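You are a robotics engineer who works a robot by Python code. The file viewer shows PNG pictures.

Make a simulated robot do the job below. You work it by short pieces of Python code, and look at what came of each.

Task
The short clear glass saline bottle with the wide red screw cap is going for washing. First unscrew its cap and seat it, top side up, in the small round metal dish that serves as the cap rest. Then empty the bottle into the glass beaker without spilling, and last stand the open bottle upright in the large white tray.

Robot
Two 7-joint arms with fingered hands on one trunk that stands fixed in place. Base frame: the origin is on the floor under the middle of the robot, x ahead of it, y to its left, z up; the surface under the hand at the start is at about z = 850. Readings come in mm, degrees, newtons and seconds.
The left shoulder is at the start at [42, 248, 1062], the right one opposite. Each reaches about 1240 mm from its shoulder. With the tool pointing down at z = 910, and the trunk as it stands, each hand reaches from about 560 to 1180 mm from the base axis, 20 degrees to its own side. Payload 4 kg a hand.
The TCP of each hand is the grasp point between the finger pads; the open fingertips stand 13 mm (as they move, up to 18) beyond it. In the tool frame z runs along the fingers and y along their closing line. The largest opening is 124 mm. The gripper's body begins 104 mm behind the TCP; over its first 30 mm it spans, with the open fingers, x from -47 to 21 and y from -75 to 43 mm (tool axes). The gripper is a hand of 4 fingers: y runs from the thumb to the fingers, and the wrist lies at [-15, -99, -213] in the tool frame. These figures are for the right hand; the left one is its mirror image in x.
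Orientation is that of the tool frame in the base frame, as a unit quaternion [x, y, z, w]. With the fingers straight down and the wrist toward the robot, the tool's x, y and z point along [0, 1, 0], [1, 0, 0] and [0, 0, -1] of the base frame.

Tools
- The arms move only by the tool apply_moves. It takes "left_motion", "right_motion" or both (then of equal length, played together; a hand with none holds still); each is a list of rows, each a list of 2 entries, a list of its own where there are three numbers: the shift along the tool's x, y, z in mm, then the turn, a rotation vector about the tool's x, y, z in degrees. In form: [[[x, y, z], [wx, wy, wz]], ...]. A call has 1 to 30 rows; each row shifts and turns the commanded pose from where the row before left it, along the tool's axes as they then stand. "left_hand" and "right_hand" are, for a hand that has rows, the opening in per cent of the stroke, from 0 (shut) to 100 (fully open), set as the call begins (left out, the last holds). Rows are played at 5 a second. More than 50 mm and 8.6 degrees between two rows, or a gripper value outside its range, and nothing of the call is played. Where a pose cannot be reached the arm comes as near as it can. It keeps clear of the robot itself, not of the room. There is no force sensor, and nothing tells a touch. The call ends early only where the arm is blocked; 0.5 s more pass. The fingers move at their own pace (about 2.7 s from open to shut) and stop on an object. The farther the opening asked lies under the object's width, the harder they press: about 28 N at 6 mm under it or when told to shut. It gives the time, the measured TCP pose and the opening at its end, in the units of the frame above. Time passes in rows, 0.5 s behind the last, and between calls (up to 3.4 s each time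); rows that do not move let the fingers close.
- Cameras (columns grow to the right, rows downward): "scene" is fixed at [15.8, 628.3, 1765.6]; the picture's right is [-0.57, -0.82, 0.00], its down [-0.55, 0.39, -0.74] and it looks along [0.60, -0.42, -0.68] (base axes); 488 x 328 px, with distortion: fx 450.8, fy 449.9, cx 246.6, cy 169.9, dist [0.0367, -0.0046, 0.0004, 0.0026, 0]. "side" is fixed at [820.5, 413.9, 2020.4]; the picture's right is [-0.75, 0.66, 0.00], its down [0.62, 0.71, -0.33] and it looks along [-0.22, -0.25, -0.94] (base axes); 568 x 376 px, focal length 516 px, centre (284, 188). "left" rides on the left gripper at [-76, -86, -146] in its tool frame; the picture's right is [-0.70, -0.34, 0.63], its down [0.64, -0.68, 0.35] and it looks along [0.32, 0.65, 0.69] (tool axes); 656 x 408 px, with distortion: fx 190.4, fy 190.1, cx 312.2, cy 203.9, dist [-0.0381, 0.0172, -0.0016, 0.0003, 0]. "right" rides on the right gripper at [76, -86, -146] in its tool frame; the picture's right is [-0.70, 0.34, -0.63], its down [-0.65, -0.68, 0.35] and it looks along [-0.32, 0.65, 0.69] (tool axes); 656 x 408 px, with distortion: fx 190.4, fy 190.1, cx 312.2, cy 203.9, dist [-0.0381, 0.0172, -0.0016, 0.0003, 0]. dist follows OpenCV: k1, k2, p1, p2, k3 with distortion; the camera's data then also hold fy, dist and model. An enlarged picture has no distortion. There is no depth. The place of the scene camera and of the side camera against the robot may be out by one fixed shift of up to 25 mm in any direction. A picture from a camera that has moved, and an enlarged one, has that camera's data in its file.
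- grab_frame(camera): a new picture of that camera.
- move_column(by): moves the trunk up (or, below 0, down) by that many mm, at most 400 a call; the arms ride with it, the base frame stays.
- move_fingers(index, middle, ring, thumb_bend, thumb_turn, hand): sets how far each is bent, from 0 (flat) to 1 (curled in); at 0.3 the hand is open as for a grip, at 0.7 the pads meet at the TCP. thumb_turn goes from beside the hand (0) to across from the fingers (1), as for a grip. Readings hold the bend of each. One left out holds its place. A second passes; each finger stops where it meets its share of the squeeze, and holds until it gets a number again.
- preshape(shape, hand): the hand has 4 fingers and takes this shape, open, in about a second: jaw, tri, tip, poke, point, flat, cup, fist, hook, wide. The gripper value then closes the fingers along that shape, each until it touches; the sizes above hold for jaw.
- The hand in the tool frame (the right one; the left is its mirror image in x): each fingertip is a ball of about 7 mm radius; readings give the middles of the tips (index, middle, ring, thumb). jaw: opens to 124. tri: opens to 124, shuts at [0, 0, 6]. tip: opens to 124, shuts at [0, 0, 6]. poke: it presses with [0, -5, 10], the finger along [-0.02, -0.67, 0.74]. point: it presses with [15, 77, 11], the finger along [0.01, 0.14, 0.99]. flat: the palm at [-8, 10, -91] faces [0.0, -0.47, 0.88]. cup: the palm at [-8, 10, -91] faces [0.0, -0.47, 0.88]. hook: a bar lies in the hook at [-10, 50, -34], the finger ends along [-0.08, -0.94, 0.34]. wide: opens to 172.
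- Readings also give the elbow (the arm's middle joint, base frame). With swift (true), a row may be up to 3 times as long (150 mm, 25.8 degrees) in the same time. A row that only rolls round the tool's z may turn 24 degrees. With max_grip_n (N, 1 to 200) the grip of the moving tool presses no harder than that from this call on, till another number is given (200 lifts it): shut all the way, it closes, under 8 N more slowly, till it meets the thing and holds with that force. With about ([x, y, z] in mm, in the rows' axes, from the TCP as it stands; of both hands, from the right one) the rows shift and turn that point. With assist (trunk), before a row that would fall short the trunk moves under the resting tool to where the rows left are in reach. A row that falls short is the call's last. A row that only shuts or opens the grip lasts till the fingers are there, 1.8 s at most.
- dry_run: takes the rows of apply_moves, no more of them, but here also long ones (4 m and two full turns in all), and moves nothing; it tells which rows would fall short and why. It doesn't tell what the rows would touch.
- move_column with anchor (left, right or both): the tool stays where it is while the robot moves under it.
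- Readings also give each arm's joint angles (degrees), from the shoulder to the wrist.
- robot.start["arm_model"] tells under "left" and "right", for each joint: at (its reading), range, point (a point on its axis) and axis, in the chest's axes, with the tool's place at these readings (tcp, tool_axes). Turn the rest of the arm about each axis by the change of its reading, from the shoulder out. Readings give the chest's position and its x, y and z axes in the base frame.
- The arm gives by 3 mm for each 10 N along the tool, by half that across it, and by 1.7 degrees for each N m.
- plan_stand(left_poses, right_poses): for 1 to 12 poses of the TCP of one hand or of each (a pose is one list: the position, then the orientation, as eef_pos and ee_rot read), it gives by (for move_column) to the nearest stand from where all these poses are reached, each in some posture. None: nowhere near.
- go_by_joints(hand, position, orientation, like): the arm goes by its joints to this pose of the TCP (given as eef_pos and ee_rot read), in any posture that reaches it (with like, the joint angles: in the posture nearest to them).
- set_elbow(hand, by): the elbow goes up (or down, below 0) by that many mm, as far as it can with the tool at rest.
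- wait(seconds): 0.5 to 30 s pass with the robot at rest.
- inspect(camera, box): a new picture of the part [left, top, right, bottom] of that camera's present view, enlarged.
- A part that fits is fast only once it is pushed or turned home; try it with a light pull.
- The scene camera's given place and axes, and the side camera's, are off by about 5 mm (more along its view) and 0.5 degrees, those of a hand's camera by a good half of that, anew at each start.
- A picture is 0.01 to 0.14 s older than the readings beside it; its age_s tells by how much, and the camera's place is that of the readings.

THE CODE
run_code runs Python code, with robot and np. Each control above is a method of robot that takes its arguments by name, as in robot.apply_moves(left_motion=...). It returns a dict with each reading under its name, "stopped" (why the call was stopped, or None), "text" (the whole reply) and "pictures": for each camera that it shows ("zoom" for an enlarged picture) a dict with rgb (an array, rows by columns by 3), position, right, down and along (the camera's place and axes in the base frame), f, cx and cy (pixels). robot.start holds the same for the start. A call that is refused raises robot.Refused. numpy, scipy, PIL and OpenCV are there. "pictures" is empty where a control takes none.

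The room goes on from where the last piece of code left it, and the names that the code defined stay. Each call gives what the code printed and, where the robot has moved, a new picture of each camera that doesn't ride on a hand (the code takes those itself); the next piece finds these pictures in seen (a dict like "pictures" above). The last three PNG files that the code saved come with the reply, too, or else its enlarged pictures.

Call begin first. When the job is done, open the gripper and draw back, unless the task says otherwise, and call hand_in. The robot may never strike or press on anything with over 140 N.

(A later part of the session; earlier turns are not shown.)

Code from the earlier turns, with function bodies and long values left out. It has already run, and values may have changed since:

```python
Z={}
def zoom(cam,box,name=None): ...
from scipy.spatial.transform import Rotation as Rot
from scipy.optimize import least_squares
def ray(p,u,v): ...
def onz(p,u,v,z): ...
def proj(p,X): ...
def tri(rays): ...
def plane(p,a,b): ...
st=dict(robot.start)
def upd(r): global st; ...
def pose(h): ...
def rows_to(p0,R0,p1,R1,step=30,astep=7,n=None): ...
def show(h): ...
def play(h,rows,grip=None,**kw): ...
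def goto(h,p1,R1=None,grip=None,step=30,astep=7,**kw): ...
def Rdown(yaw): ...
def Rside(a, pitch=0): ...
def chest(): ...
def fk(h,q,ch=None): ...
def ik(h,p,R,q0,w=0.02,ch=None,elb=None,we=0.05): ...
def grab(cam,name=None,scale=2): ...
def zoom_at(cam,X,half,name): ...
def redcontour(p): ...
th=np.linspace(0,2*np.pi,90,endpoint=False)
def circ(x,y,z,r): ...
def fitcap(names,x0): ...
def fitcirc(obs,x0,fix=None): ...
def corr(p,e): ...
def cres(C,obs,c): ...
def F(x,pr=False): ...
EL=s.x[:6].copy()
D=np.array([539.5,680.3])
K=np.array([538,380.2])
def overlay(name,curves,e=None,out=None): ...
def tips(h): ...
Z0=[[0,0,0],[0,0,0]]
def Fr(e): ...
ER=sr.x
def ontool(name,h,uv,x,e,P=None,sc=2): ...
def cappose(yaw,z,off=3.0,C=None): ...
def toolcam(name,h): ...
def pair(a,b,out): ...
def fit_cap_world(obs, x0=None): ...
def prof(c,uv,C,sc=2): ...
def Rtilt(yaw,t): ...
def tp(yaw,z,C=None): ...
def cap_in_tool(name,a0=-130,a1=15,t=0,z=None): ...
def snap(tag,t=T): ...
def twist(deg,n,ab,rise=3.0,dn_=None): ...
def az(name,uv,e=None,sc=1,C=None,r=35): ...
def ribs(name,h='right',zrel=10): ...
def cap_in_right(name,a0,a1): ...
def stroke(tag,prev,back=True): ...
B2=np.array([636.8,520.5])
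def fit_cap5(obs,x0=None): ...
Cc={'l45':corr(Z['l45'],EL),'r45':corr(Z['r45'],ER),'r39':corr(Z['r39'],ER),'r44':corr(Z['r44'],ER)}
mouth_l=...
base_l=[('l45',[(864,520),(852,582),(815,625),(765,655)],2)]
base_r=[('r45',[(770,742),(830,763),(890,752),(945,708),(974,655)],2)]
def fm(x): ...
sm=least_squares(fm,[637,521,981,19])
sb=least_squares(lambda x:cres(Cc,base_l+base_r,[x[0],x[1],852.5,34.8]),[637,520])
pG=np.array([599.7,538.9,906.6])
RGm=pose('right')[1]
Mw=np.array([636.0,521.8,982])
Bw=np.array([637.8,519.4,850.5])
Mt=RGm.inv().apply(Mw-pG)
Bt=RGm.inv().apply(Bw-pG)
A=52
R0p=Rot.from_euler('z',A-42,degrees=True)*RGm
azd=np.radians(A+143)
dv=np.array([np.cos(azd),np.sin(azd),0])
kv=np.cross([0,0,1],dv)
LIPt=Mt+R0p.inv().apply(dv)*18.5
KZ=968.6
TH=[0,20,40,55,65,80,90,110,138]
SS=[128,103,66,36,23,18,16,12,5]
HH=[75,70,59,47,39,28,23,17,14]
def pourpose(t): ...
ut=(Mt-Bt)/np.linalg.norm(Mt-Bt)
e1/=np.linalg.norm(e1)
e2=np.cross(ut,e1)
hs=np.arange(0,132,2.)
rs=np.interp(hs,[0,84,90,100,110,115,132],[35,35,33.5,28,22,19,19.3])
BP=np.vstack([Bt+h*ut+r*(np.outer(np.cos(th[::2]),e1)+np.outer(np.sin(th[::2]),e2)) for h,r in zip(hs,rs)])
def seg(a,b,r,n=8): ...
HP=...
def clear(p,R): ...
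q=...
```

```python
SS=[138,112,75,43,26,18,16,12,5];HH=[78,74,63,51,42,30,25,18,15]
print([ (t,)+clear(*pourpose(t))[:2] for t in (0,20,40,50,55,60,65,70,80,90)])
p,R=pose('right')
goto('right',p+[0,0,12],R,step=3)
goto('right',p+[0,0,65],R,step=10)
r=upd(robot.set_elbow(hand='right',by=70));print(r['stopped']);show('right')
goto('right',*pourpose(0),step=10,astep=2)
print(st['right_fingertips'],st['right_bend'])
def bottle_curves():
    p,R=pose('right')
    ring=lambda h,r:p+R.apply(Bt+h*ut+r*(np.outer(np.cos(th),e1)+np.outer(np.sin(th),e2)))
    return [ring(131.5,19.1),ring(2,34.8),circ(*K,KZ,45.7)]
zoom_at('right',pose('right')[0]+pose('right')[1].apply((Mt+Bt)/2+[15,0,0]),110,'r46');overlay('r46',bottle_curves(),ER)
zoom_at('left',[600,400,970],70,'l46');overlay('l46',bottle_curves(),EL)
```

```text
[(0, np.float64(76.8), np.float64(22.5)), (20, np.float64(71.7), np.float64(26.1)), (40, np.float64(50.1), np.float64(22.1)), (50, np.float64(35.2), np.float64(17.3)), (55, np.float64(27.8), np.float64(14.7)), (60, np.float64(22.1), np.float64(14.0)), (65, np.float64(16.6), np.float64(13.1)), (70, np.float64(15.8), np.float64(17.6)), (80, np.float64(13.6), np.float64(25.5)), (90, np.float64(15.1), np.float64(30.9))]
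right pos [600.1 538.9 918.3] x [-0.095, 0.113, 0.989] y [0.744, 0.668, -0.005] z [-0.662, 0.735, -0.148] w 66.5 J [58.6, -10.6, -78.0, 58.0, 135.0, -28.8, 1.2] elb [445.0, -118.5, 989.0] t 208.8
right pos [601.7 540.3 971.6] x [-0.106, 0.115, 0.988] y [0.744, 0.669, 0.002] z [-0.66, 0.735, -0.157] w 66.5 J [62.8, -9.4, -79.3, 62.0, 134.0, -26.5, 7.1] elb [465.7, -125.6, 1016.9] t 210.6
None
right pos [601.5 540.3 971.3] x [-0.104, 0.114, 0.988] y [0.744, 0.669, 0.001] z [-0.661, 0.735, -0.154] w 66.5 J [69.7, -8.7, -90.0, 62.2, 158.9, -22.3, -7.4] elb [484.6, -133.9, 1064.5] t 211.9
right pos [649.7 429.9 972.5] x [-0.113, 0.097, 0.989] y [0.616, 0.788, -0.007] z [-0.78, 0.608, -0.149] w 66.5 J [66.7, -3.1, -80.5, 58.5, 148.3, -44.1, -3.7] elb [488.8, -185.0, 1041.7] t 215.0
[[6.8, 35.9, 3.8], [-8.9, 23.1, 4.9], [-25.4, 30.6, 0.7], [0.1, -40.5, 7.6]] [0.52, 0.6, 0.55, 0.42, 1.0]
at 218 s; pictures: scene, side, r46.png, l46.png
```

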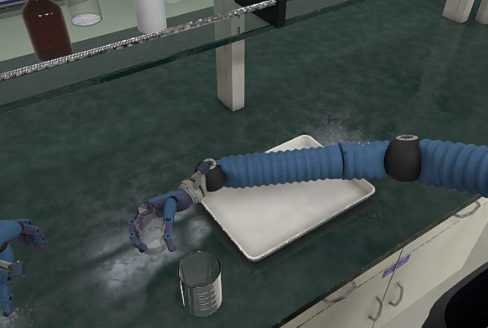

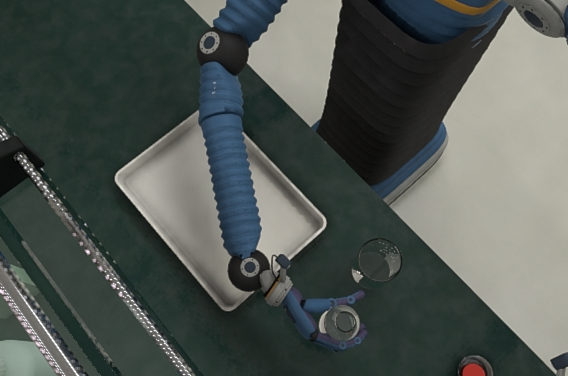

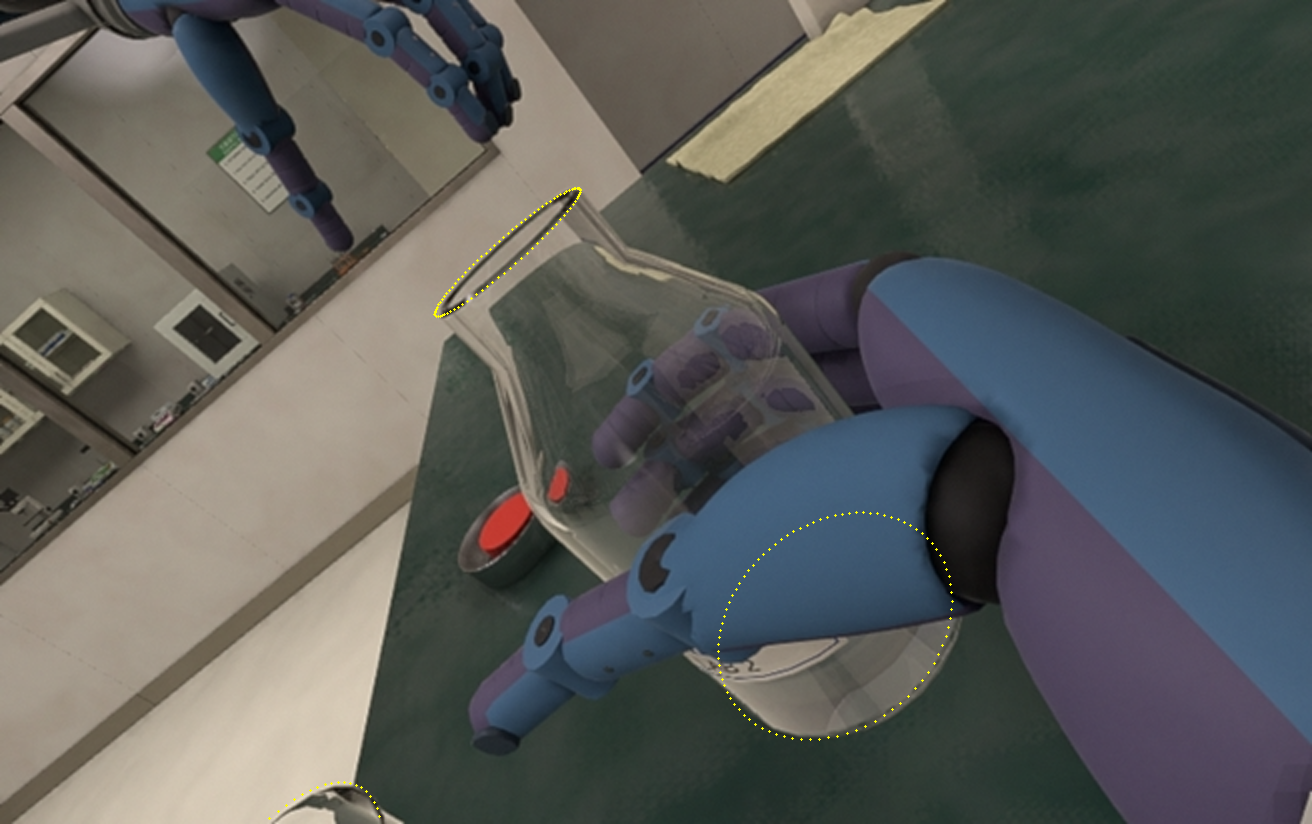

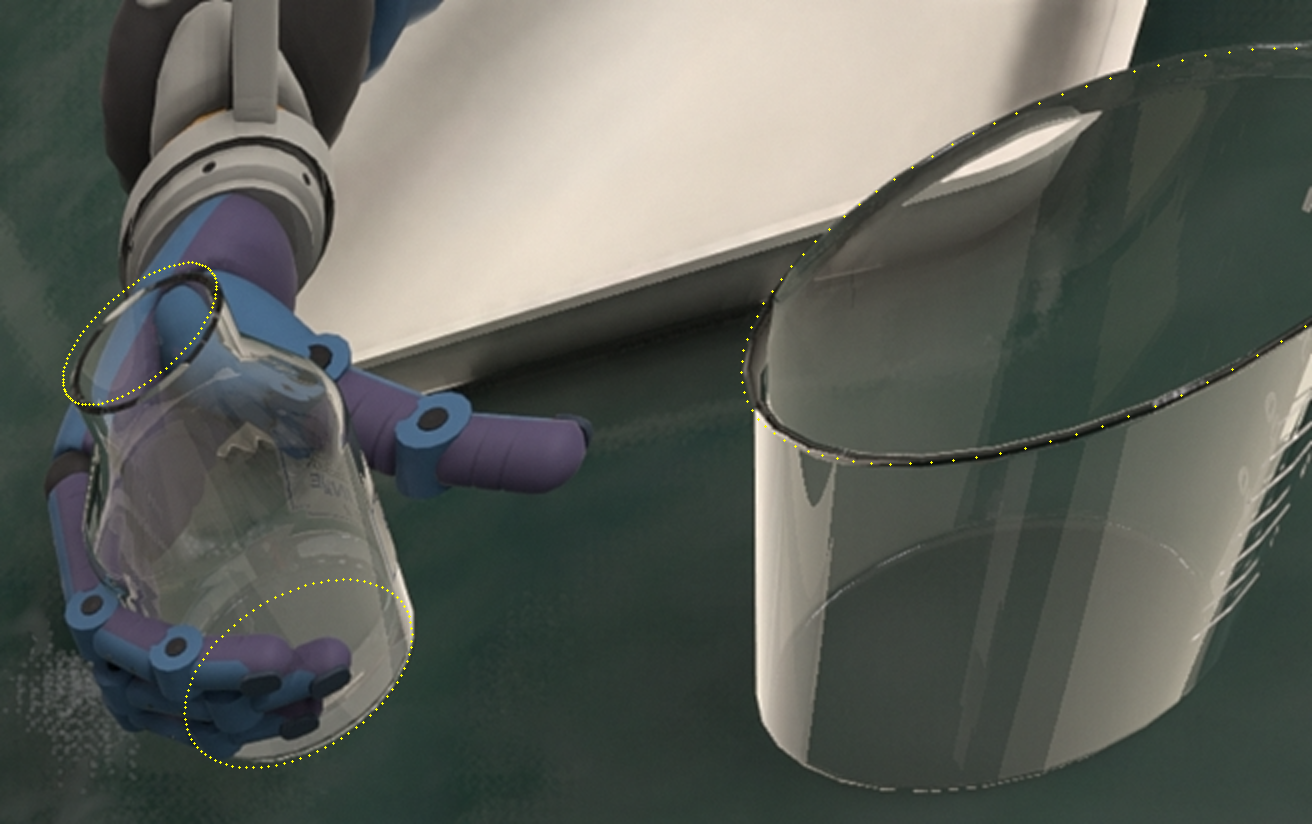

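```python
def pour_rows(t0,t1,dt):
    n=int(np.ceil(abs(t1-t0)/dt));ts=np.linspace(t0,t1,n+1);rows=[]
    for a,b in zip(ts[:-1],ts[1:]): rows+=rows_to(*pourpose(a),*pourpose(b),n=1)
    return rows
print(robot.dry_run(right_motion=pour_rows(0,138,5))['text'])
def pstat(t):
    show('right');p,R=pose('right');pp,RR=pourpose(t);print('err',p-pp,round(np.degrees((R*RR.inv()).magnitude()),2),'lip',p+R.apply(LIPt),clear(p,R))
play('right',pour_rows(0,40,2.5));pstat(40)
if st['right_elbow'][2]<1040:
    upd(robot.set_elbow(hand='right',by=60));pstat(40)
play('right',pour_rows(40,65,1.7));pstat(65)
zoom_at('left',[570,390,975],75,'l47');overlay('l47',bottle_curves(),EL)
zoom_at('right',[560,385,985],130,'r47');overlay('r47',bottle_curves(),ER)
```

```text
every row is in reach
right fingertips at the last pose, as now bent (base frame): [[568.0, 435.0, 1042.0], [588.0, 431.0, 1048.0], [590.0, 430.0, 1066.0], [629.0, 406.0, 1006.0]]
right pos [638.7 428.7 964. ] x [-0.71, -0.063, 0.701] y [0.435, 0.744, 0.507] z [-0.554, 0.665, -0.501] w 66.4 J [63.0, -0.4, -74.5, 67.6, 136.7, -37.7, -34.7] elb [480.2, -207.2, 1013.5] t 223.4
err [-1.4  0.2  0.6] 0.29 lip [ 609.2  400.1 1032.3] (np.float64(49.4), np.float64(20.8), 921)
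right pos [638.6 428.7 963.8] x [-0.71, -0.063, 0.701] y [0.435, 0.744, 0.507] z [-0.554, 0.665, -0.501] w 66.4 J [70.9, 0.8, -87.5, 67.6, 159.8, -33.1, -47.7] elb [504.8, -218.9, 1072.3] t 224.7
err [-1.5  0.2  0.4] 0.29 lip [ 609.1  400.1 1032.1] (np.float64(49.2), np.float64(20.7), 921)
right pos [617.7 419.5 964.2] x [-0.933, -0.122, 0.339] y [0.172, 0.675, 0.717] z [-0.317, 0.728, -0.608] w 66.0 J [61.5, 3.0, -75.1, 76.7, 135.0, -31.1, -56.4] elb [475.7, -239.6, 1005.4] t 228.4
err [ 0.4 -2.9  0.1] 0.41 lip [ 563.6  384.4 1011. ] (np.float64(16.6), np.float64(12.8), 914)
at 231 s; pictures: scene, side, l47.png, r47.png
```

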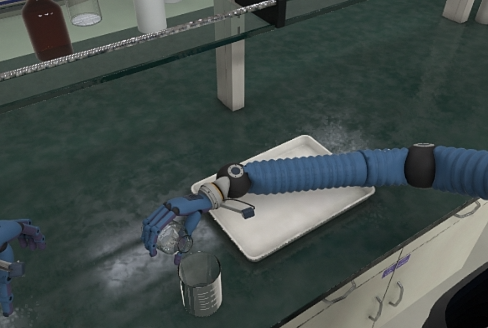

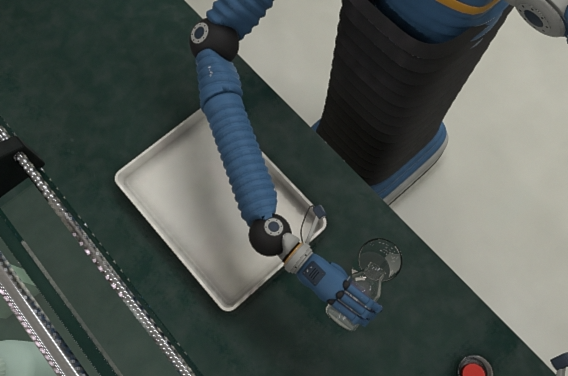

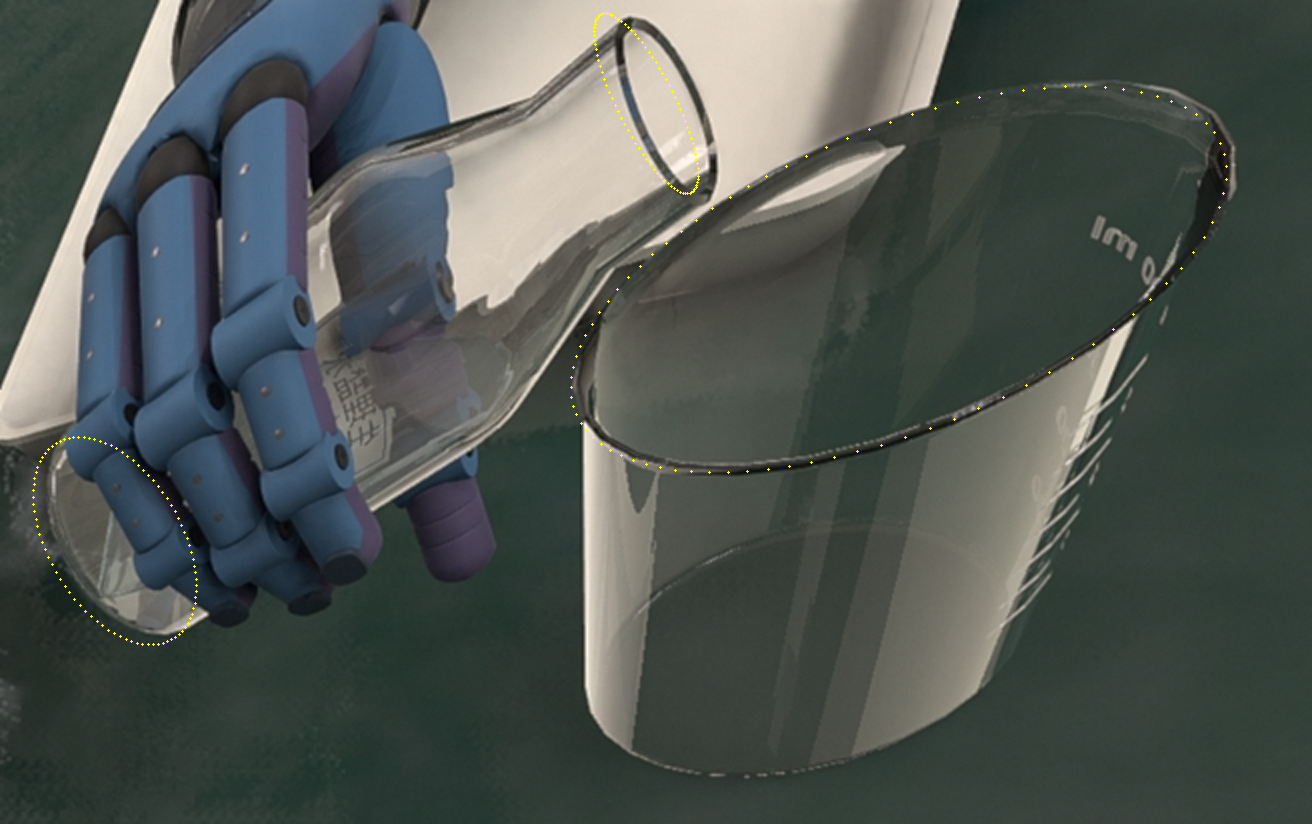

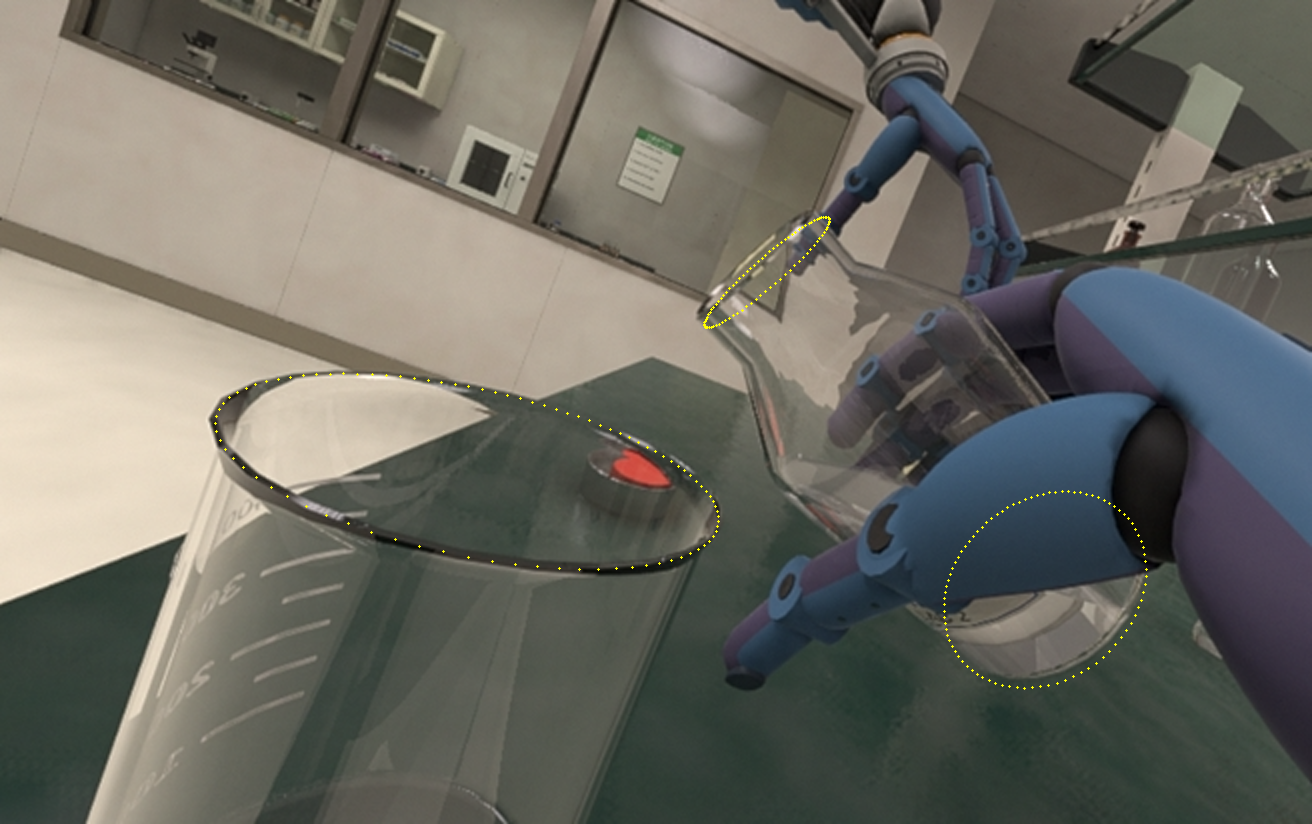

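```python
upd(robot.set_elbow(hand='right',by=50));pstat(65)
play('right',pour_rows(65,82,1.2));pstat(82)
zoom_at('right',[550,385,950],130,'r48')
play('right',pour_rows(82,96,0.6));pstat(96)
zoom_at('left',[560,390,950],75,'l49')
zoom_at('right',[550,385,950],130,'r49')
```

```text
right pos [617.4 419.8 964.2] x [-0.932, -0.123, 0.341] y [0.173, 0.675, 0.717] z [-0.318, 0.727, -0.608] w 66.2 J [67.9, 4.2, -84.0, 76.8, 153.2, -27.0, -67.6] elb [493.9, -252.0, 1050.0] t 234.5
err [ 0.1 -2.6  0.1] 0.44 lip [ 563.4  384.6 1011.1] (np.float64(16.5), np.float64(12.5), 914)
right pos [618.4 421.8 970.9] x [-0.989, -0.137, 0.053] y [-0.042, 0.613, 0.789] z [-0.141, 0.778, -0.612] w 66.9 J [60.8, 3.8, -74.5, 79.5, 135.9, -29.0, -73.6] elb [470.0, -247.6, 997.0] t 238.0
err [-1.3 -1.2 -0.2] 0.24 lip [553.7 383.7 997.7] (np.float64(12.9), np.float64(25.7), 918)
right pos [621.  421.5 984.5] x [-0.973, -0.134, -0.187] y [-0.23, 0.565, 0.793] z [-0.0, 0.814, -0.58] w 66.9 J [58.6, 3.8, -71.2, 81.8, 130.8, -29.5, -84.0] elb [459.9, -249.2, 981.3] t 244.6
err [-0.1 -1.9  1.2] 0.34 lip [552.1 382.3 993.1] (np.float64(17.7), np.float64(32.0), 931)
at 247 s; pictures: scene, side, r48.png, l49.png, r49.png
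```

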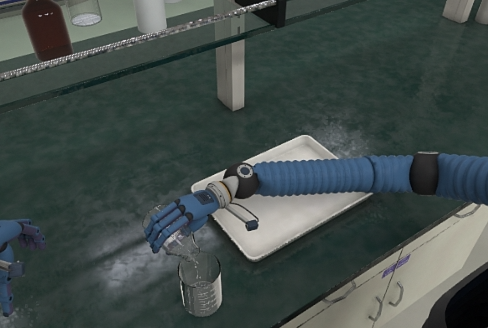

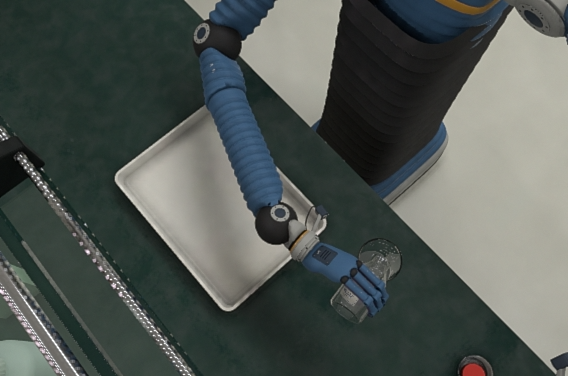

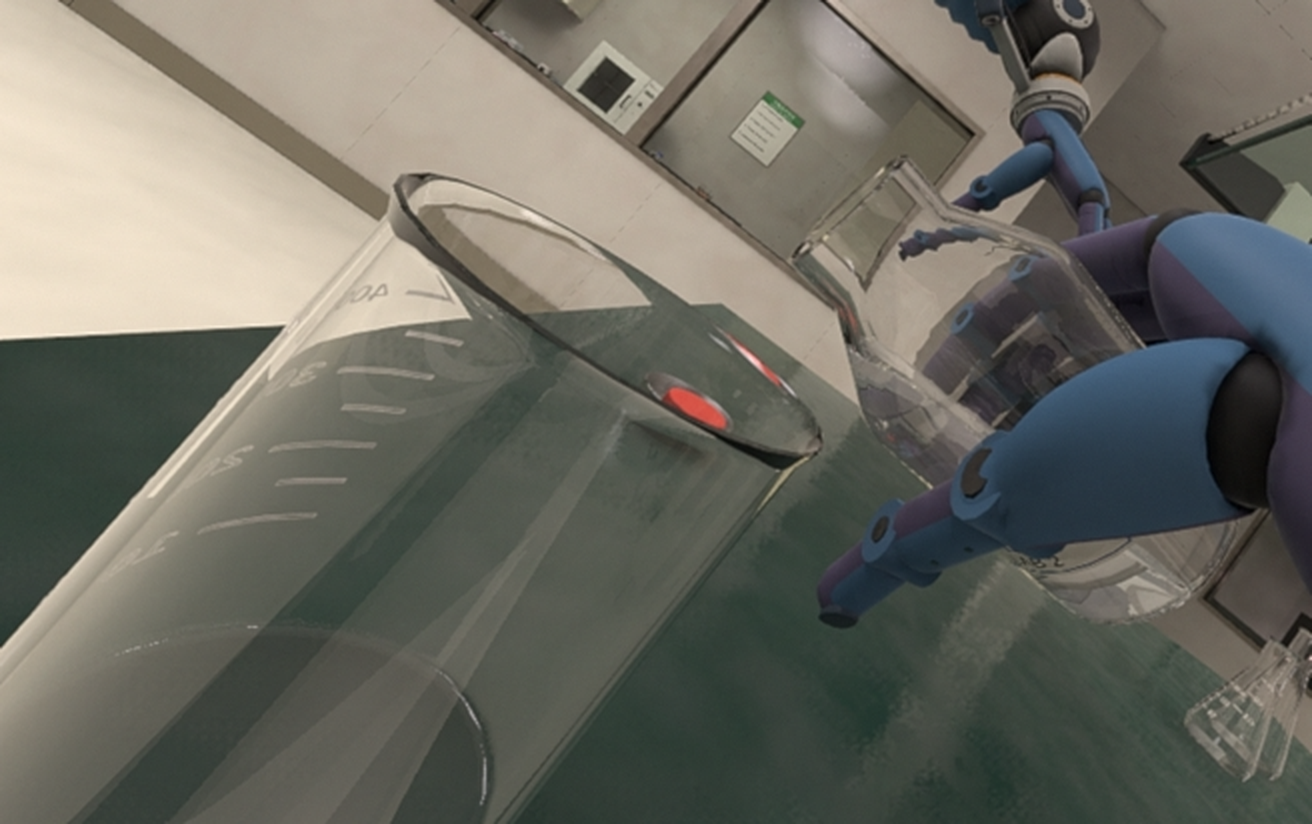

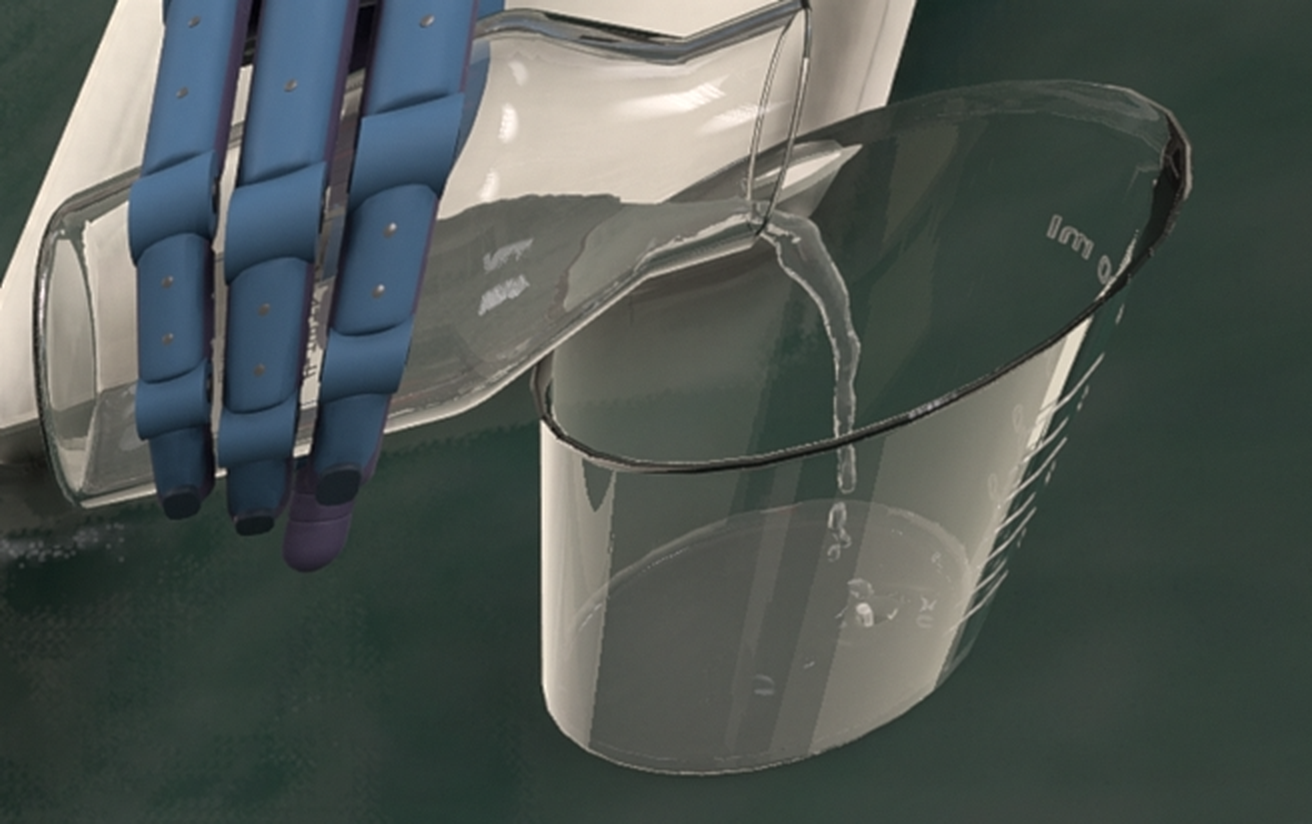

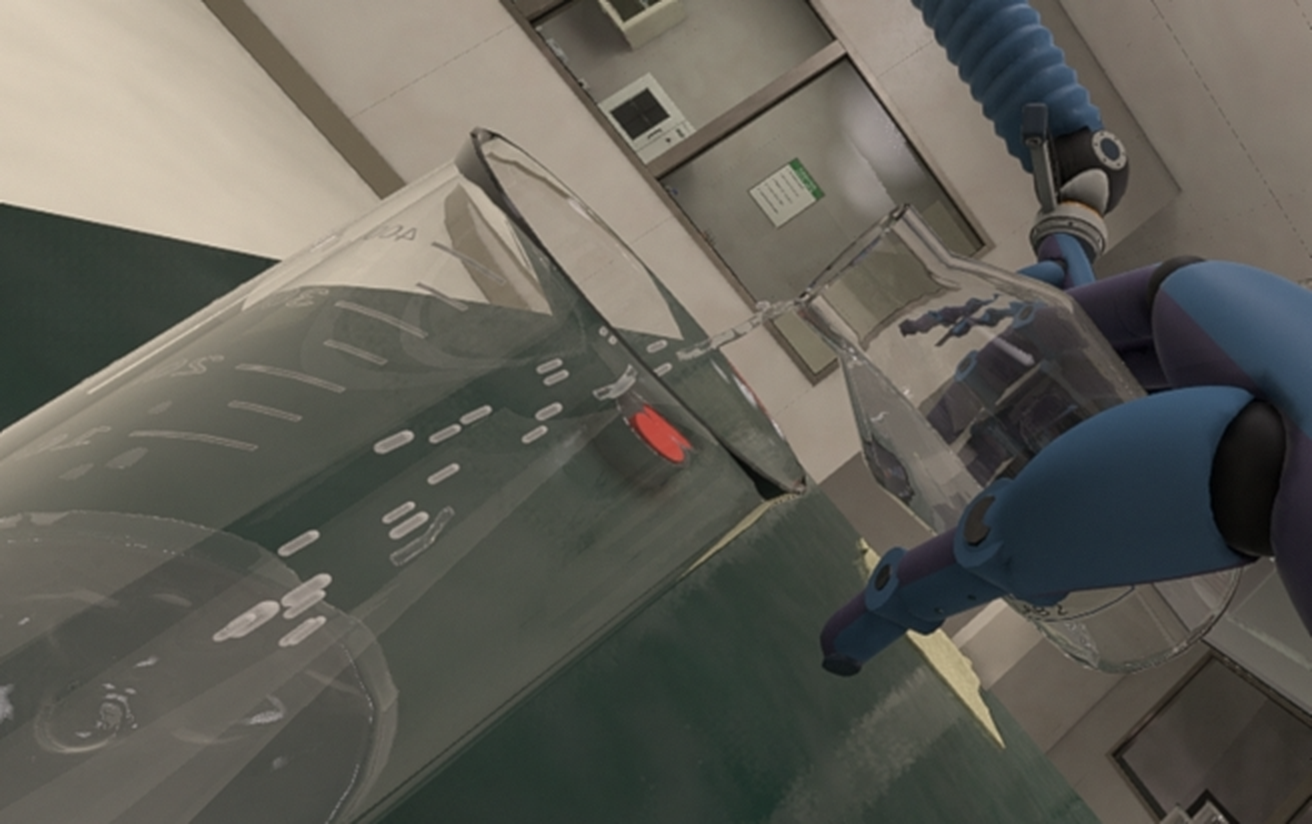

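```python
upd(robot.wait(seconds=2))
upd(robot.set_elbow(hand='right',by=50));pstat(96)
play('right',pour_rows(96,117,0.7));pstat(117)
zoom_at('left',[560,390,960],80,'l50')
if st['right_elbow'][2]<1000:
    upd(robot.set_elbow(hand='right',by=50));pstat(117)
play('right',pour_rows(117,138,1.0));pstat(138)
upd(robot.wait(seconds=5))
zoom_at('left',[560,390,960],80,'l51')
zoom_at('right',[550,385,970],130,'r51')
```

```text
right pos [621.3 421.4 984.4] x [-0.972, -0.137, -0.189] y [-0.234, 0.564, 0.792] z [-0.002, 0.814, -0.581] w 66.9 J [65.3, 5.6, -80.2, 81.8, 149.9, -24.7, -96.5] elb [485.6, -261.9, 1028.1] t 253.8
err [ 0.2 -2.   1.1] 0.3 lip [552.6 382.  992.9] (np.float64(17.7), np.float64(32.4), 931)
right pos [ 613.4  421.4 1006.6] x [-0.848, -0.106, -0.52] y [-0.498, 0.495, 0.712] z [0.182, 0.862, -0.473] w 66.9 J [59.3, 5.3, -72.6, 86.0, 134.5, -26.6, -105.9] elb [461.9, -260.9, 987.9] t 261.0
err [-1.3 -0.3  0.9] 0.76 lip [546.5 382.3 987.7] (np.float64(25.0), np.float64(36.1), 953)
right pos [ 613.5  421.3 1006.6] x [-0.847, -0.102, -0.522] y [-0.498, 0.496, 0.711] z [0.186, 0.862, -0.471] w 66.9 J [65.5, 6.8, -80.5, 86.0, 153.2, -22.5, -119.2] elb [484.6, -273.0, 1032.4] t 263.6
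err [-1.2 -0.4  0.9] 0.63 lip [546.5 382.5 987.5] (np.float64(24.9), np.float64(36.1), 953)
right pos [ 598.8  416.7 1028.6] x [-0.616, -0.043, -0.787] y [-0.72, 0.436, 0.539] z [0.32, 0.899, -0.3] w 67.0 J [57.5, 6.5, -71.7, 90.7, 133.0, -25.9, -125.5] elb [450.8, -273.0, 972.6] t 268.3
err [ 0.9 -0.5 -0.2] 0.89 lip [543.1 380.7 984.4] (np.float64(35.2), np.float64(45.1), 944)
at 276 s; pictures: scene, side, l50.png, l51.png, r51.png
```

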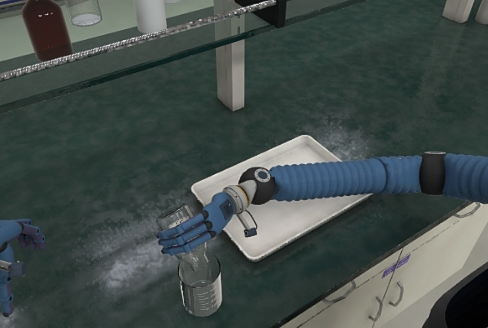

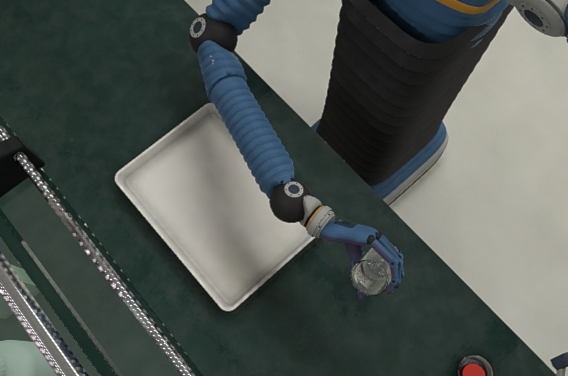

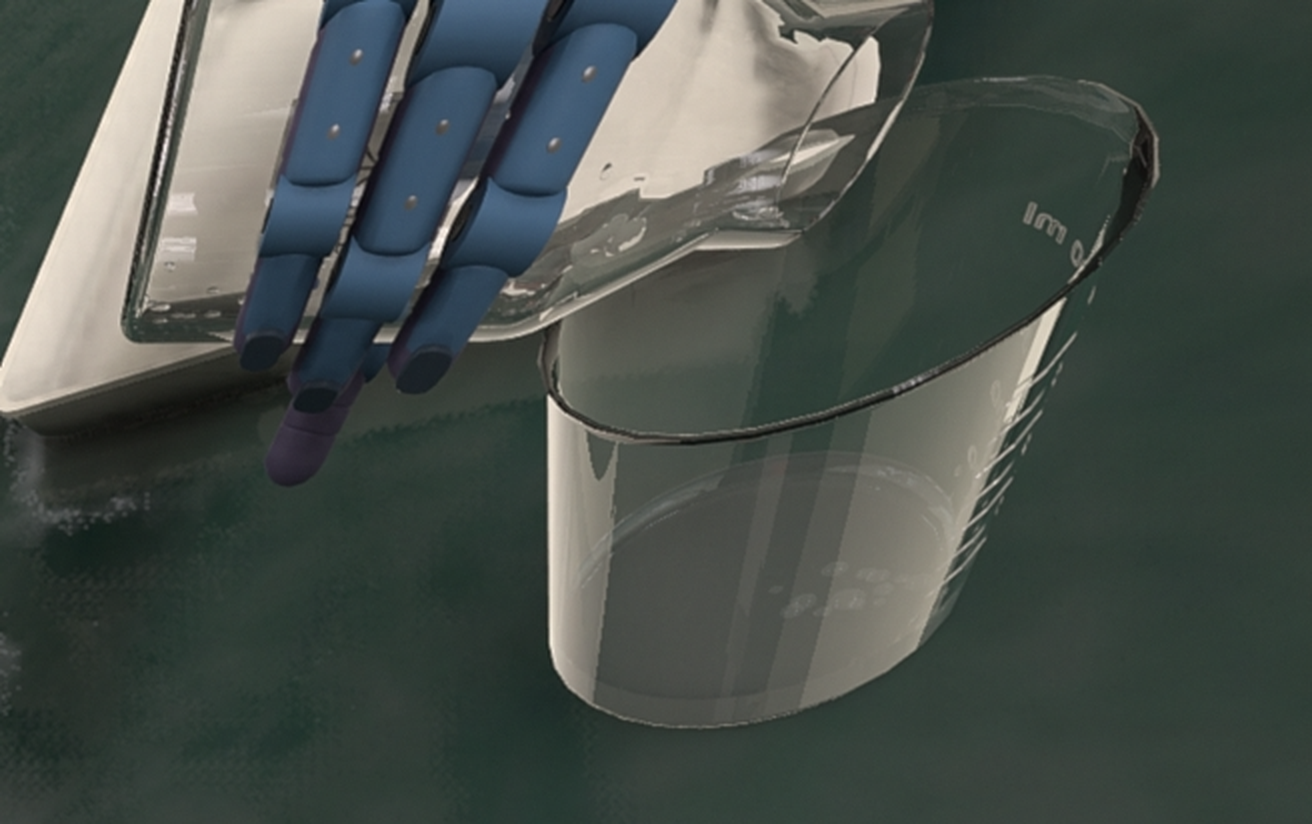

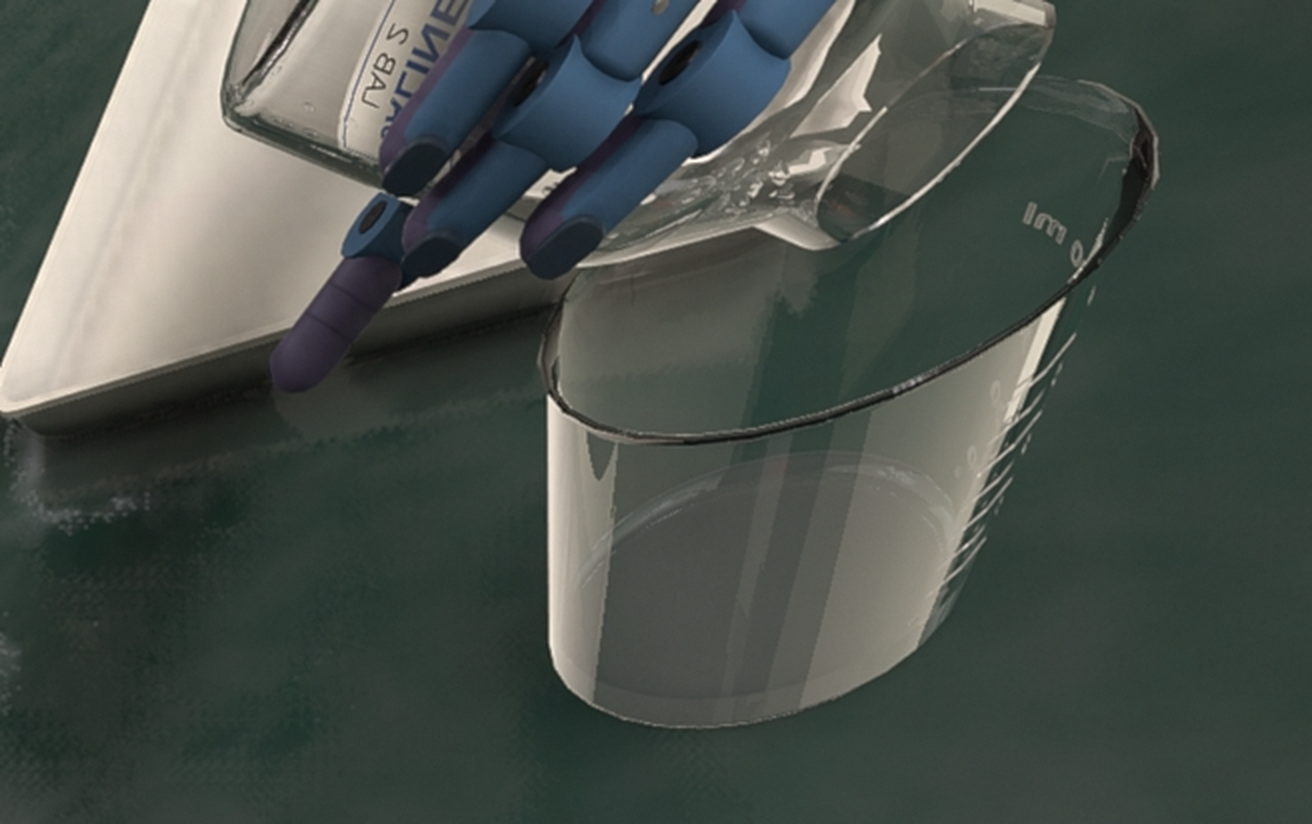

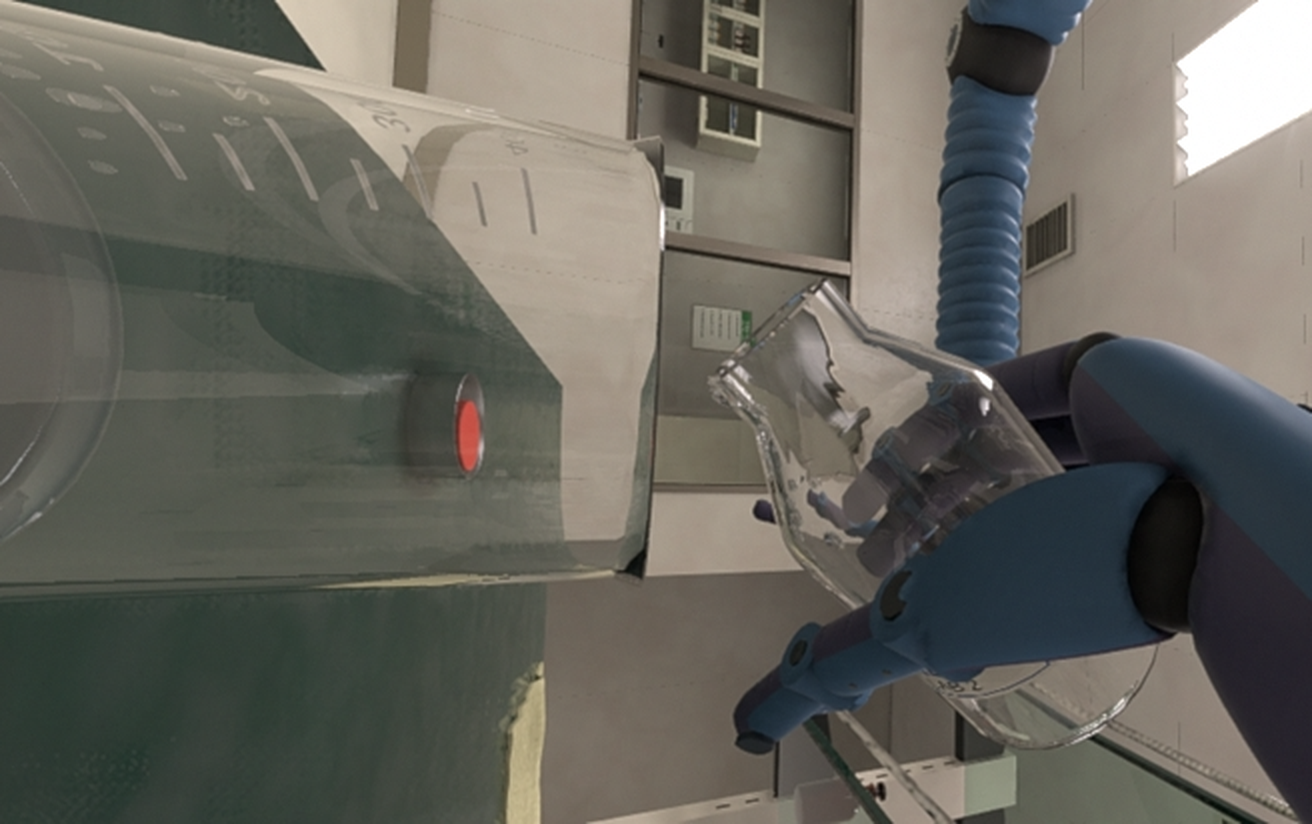

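```python
TH=TH+[156];SS=SS+[4];HH=HH+[15]
print(clear(*pourpose(155)))
upd(robot.set_elbow(hand='right',by=55));pstat(138)
play('right',pour_rows(138,155,1.2));pstat(155)
upd(robot.wait(seconds=8))
p,R=pose('right')
zoom_at('right',p+R.apply(Mt-ut*25),70,'r52')
zoom_at('left',[550,385,1000],80,'l52')
```

```text
(np.float64(33.0), np.float64(57.1), 940)
right pos [ 598.1  416.9 1028.4] x [-0.615, -0.04, -0.788] y [-0.72, 0.437, 0.539] z [0.322, 0.899, -0.297] w 66.4 J [65.0, 8.3, -80.6, 90.8, 155.6, -21.0, -141.8] elb [479.2, -289.1, 1027.6] t 278.9
err [ 0.2 -0.3 -0.4] 0.78 lip [542.4 381.1 984. ] (np.float64(35.2), np.float64(44.5), 944)
right pos [ 581.8  412.3 1045.6] x [-0.361, 0.025, -0.932] y [-0.851, 0.399, 0.341] z [0.38, 0.917, -0.123] w 66.4 J [56.5, 7.4, -71.6, 93.9, 133.0, -25.9, -142.6] elb [452.0, -280.1, 968.6] t 282.4
err [ 0.2 -0.5  0.5] 0.47 lip [541.7 380.4 984.5] (np.float64(33.3), np.float64(57.7), 941)
at 293 s; pictures: scene, side, r52.png, l52.png
```

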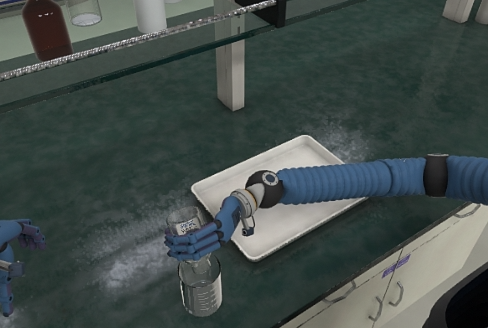

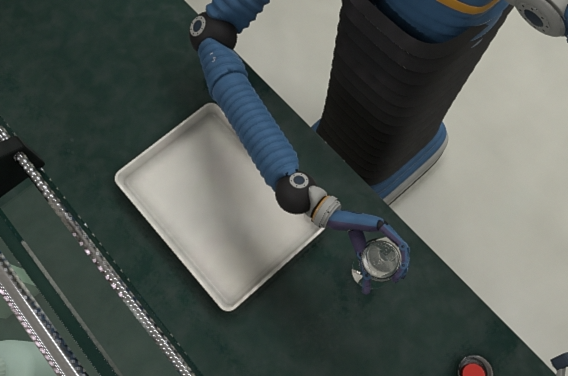

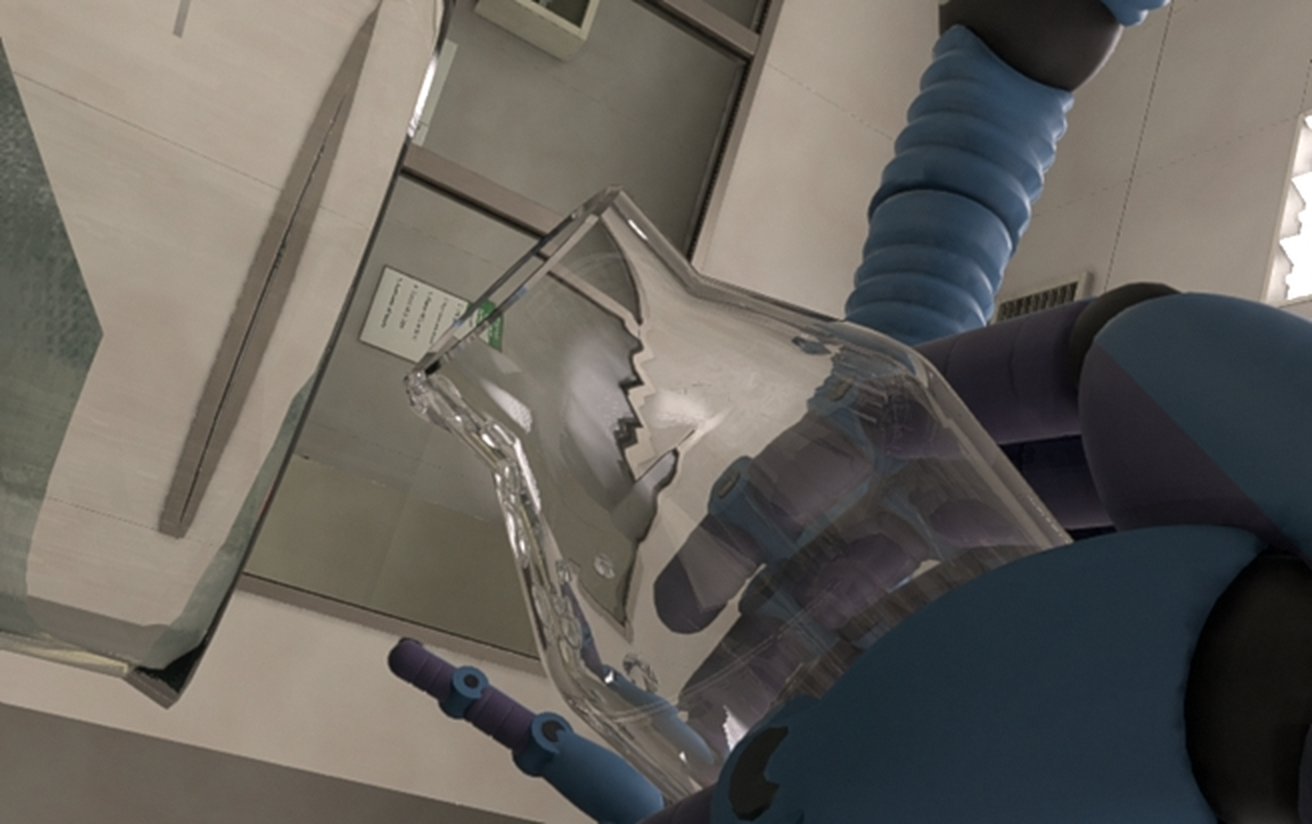

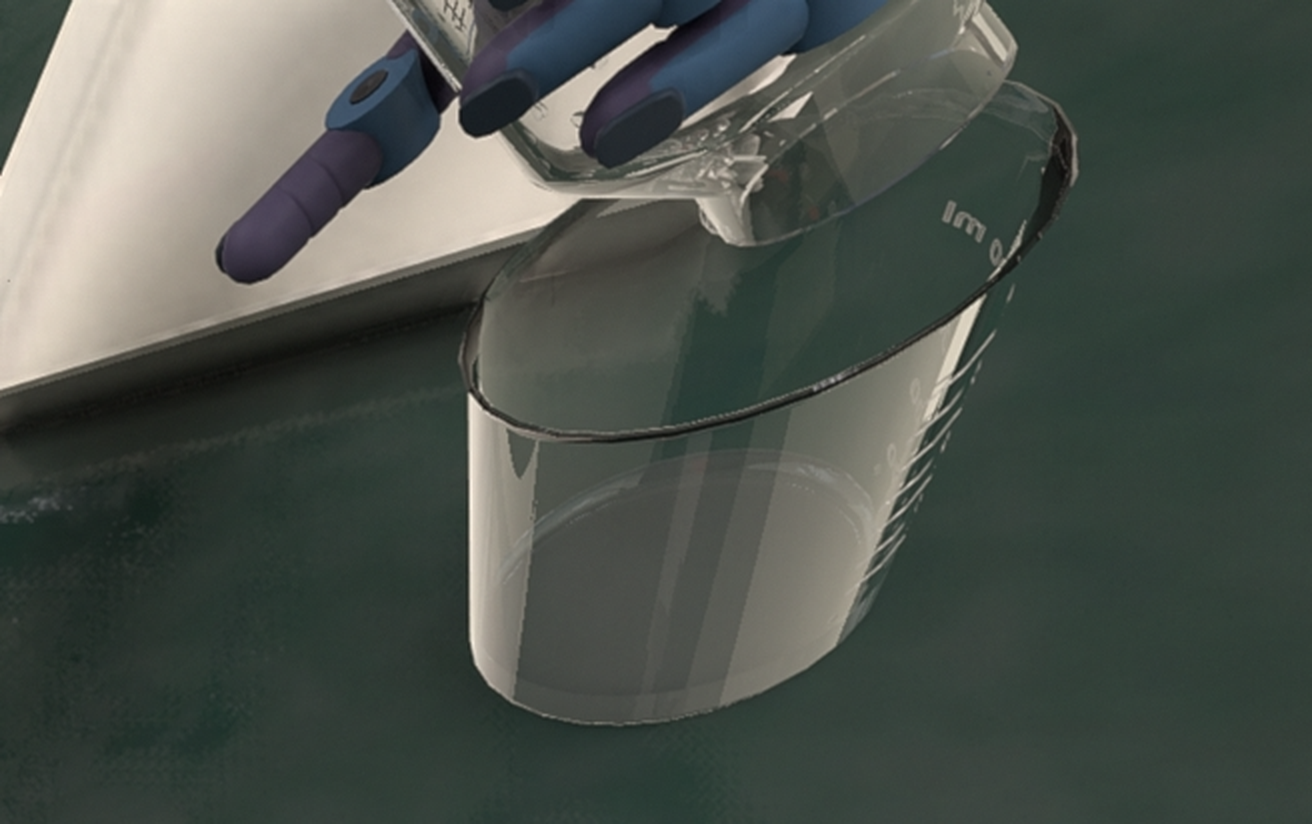

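```python
p,R=pose('right');up=R.inv().apply([0,0,1])
sh=[[(up*6).tolist(),[0,0,0]]]*3+[[(-up*18).tolist(),[0,0,0]],Z0,Z0]
play('right',sh*3);pstat(155)
upd(robot.wait(seconds=10))
p,R=pose('right')
zoom_at('right',p+R.apply(Mt-ut*25),70,'r53')
```

```text
right pos [ 582.2  413.9 1043.3] x [-0.361, 0.027, -0.932] y [-0.851, 0.4, 0.341] z [0.382, 0.916, -0.121] w 66.3 J [56.5, 7.3, -71.6, 93.9, 132.8, -25.9, -142.4] elb [448.1, -281.3, 964.1] t 298.9
err [ 0.6  1.1 -1.8] 0.44 lip [542.1 382.2 982.1] (np.float64(32.2), np.float64(55.6), 939)
at 310 s; pictures: scene, side, r53.png
```

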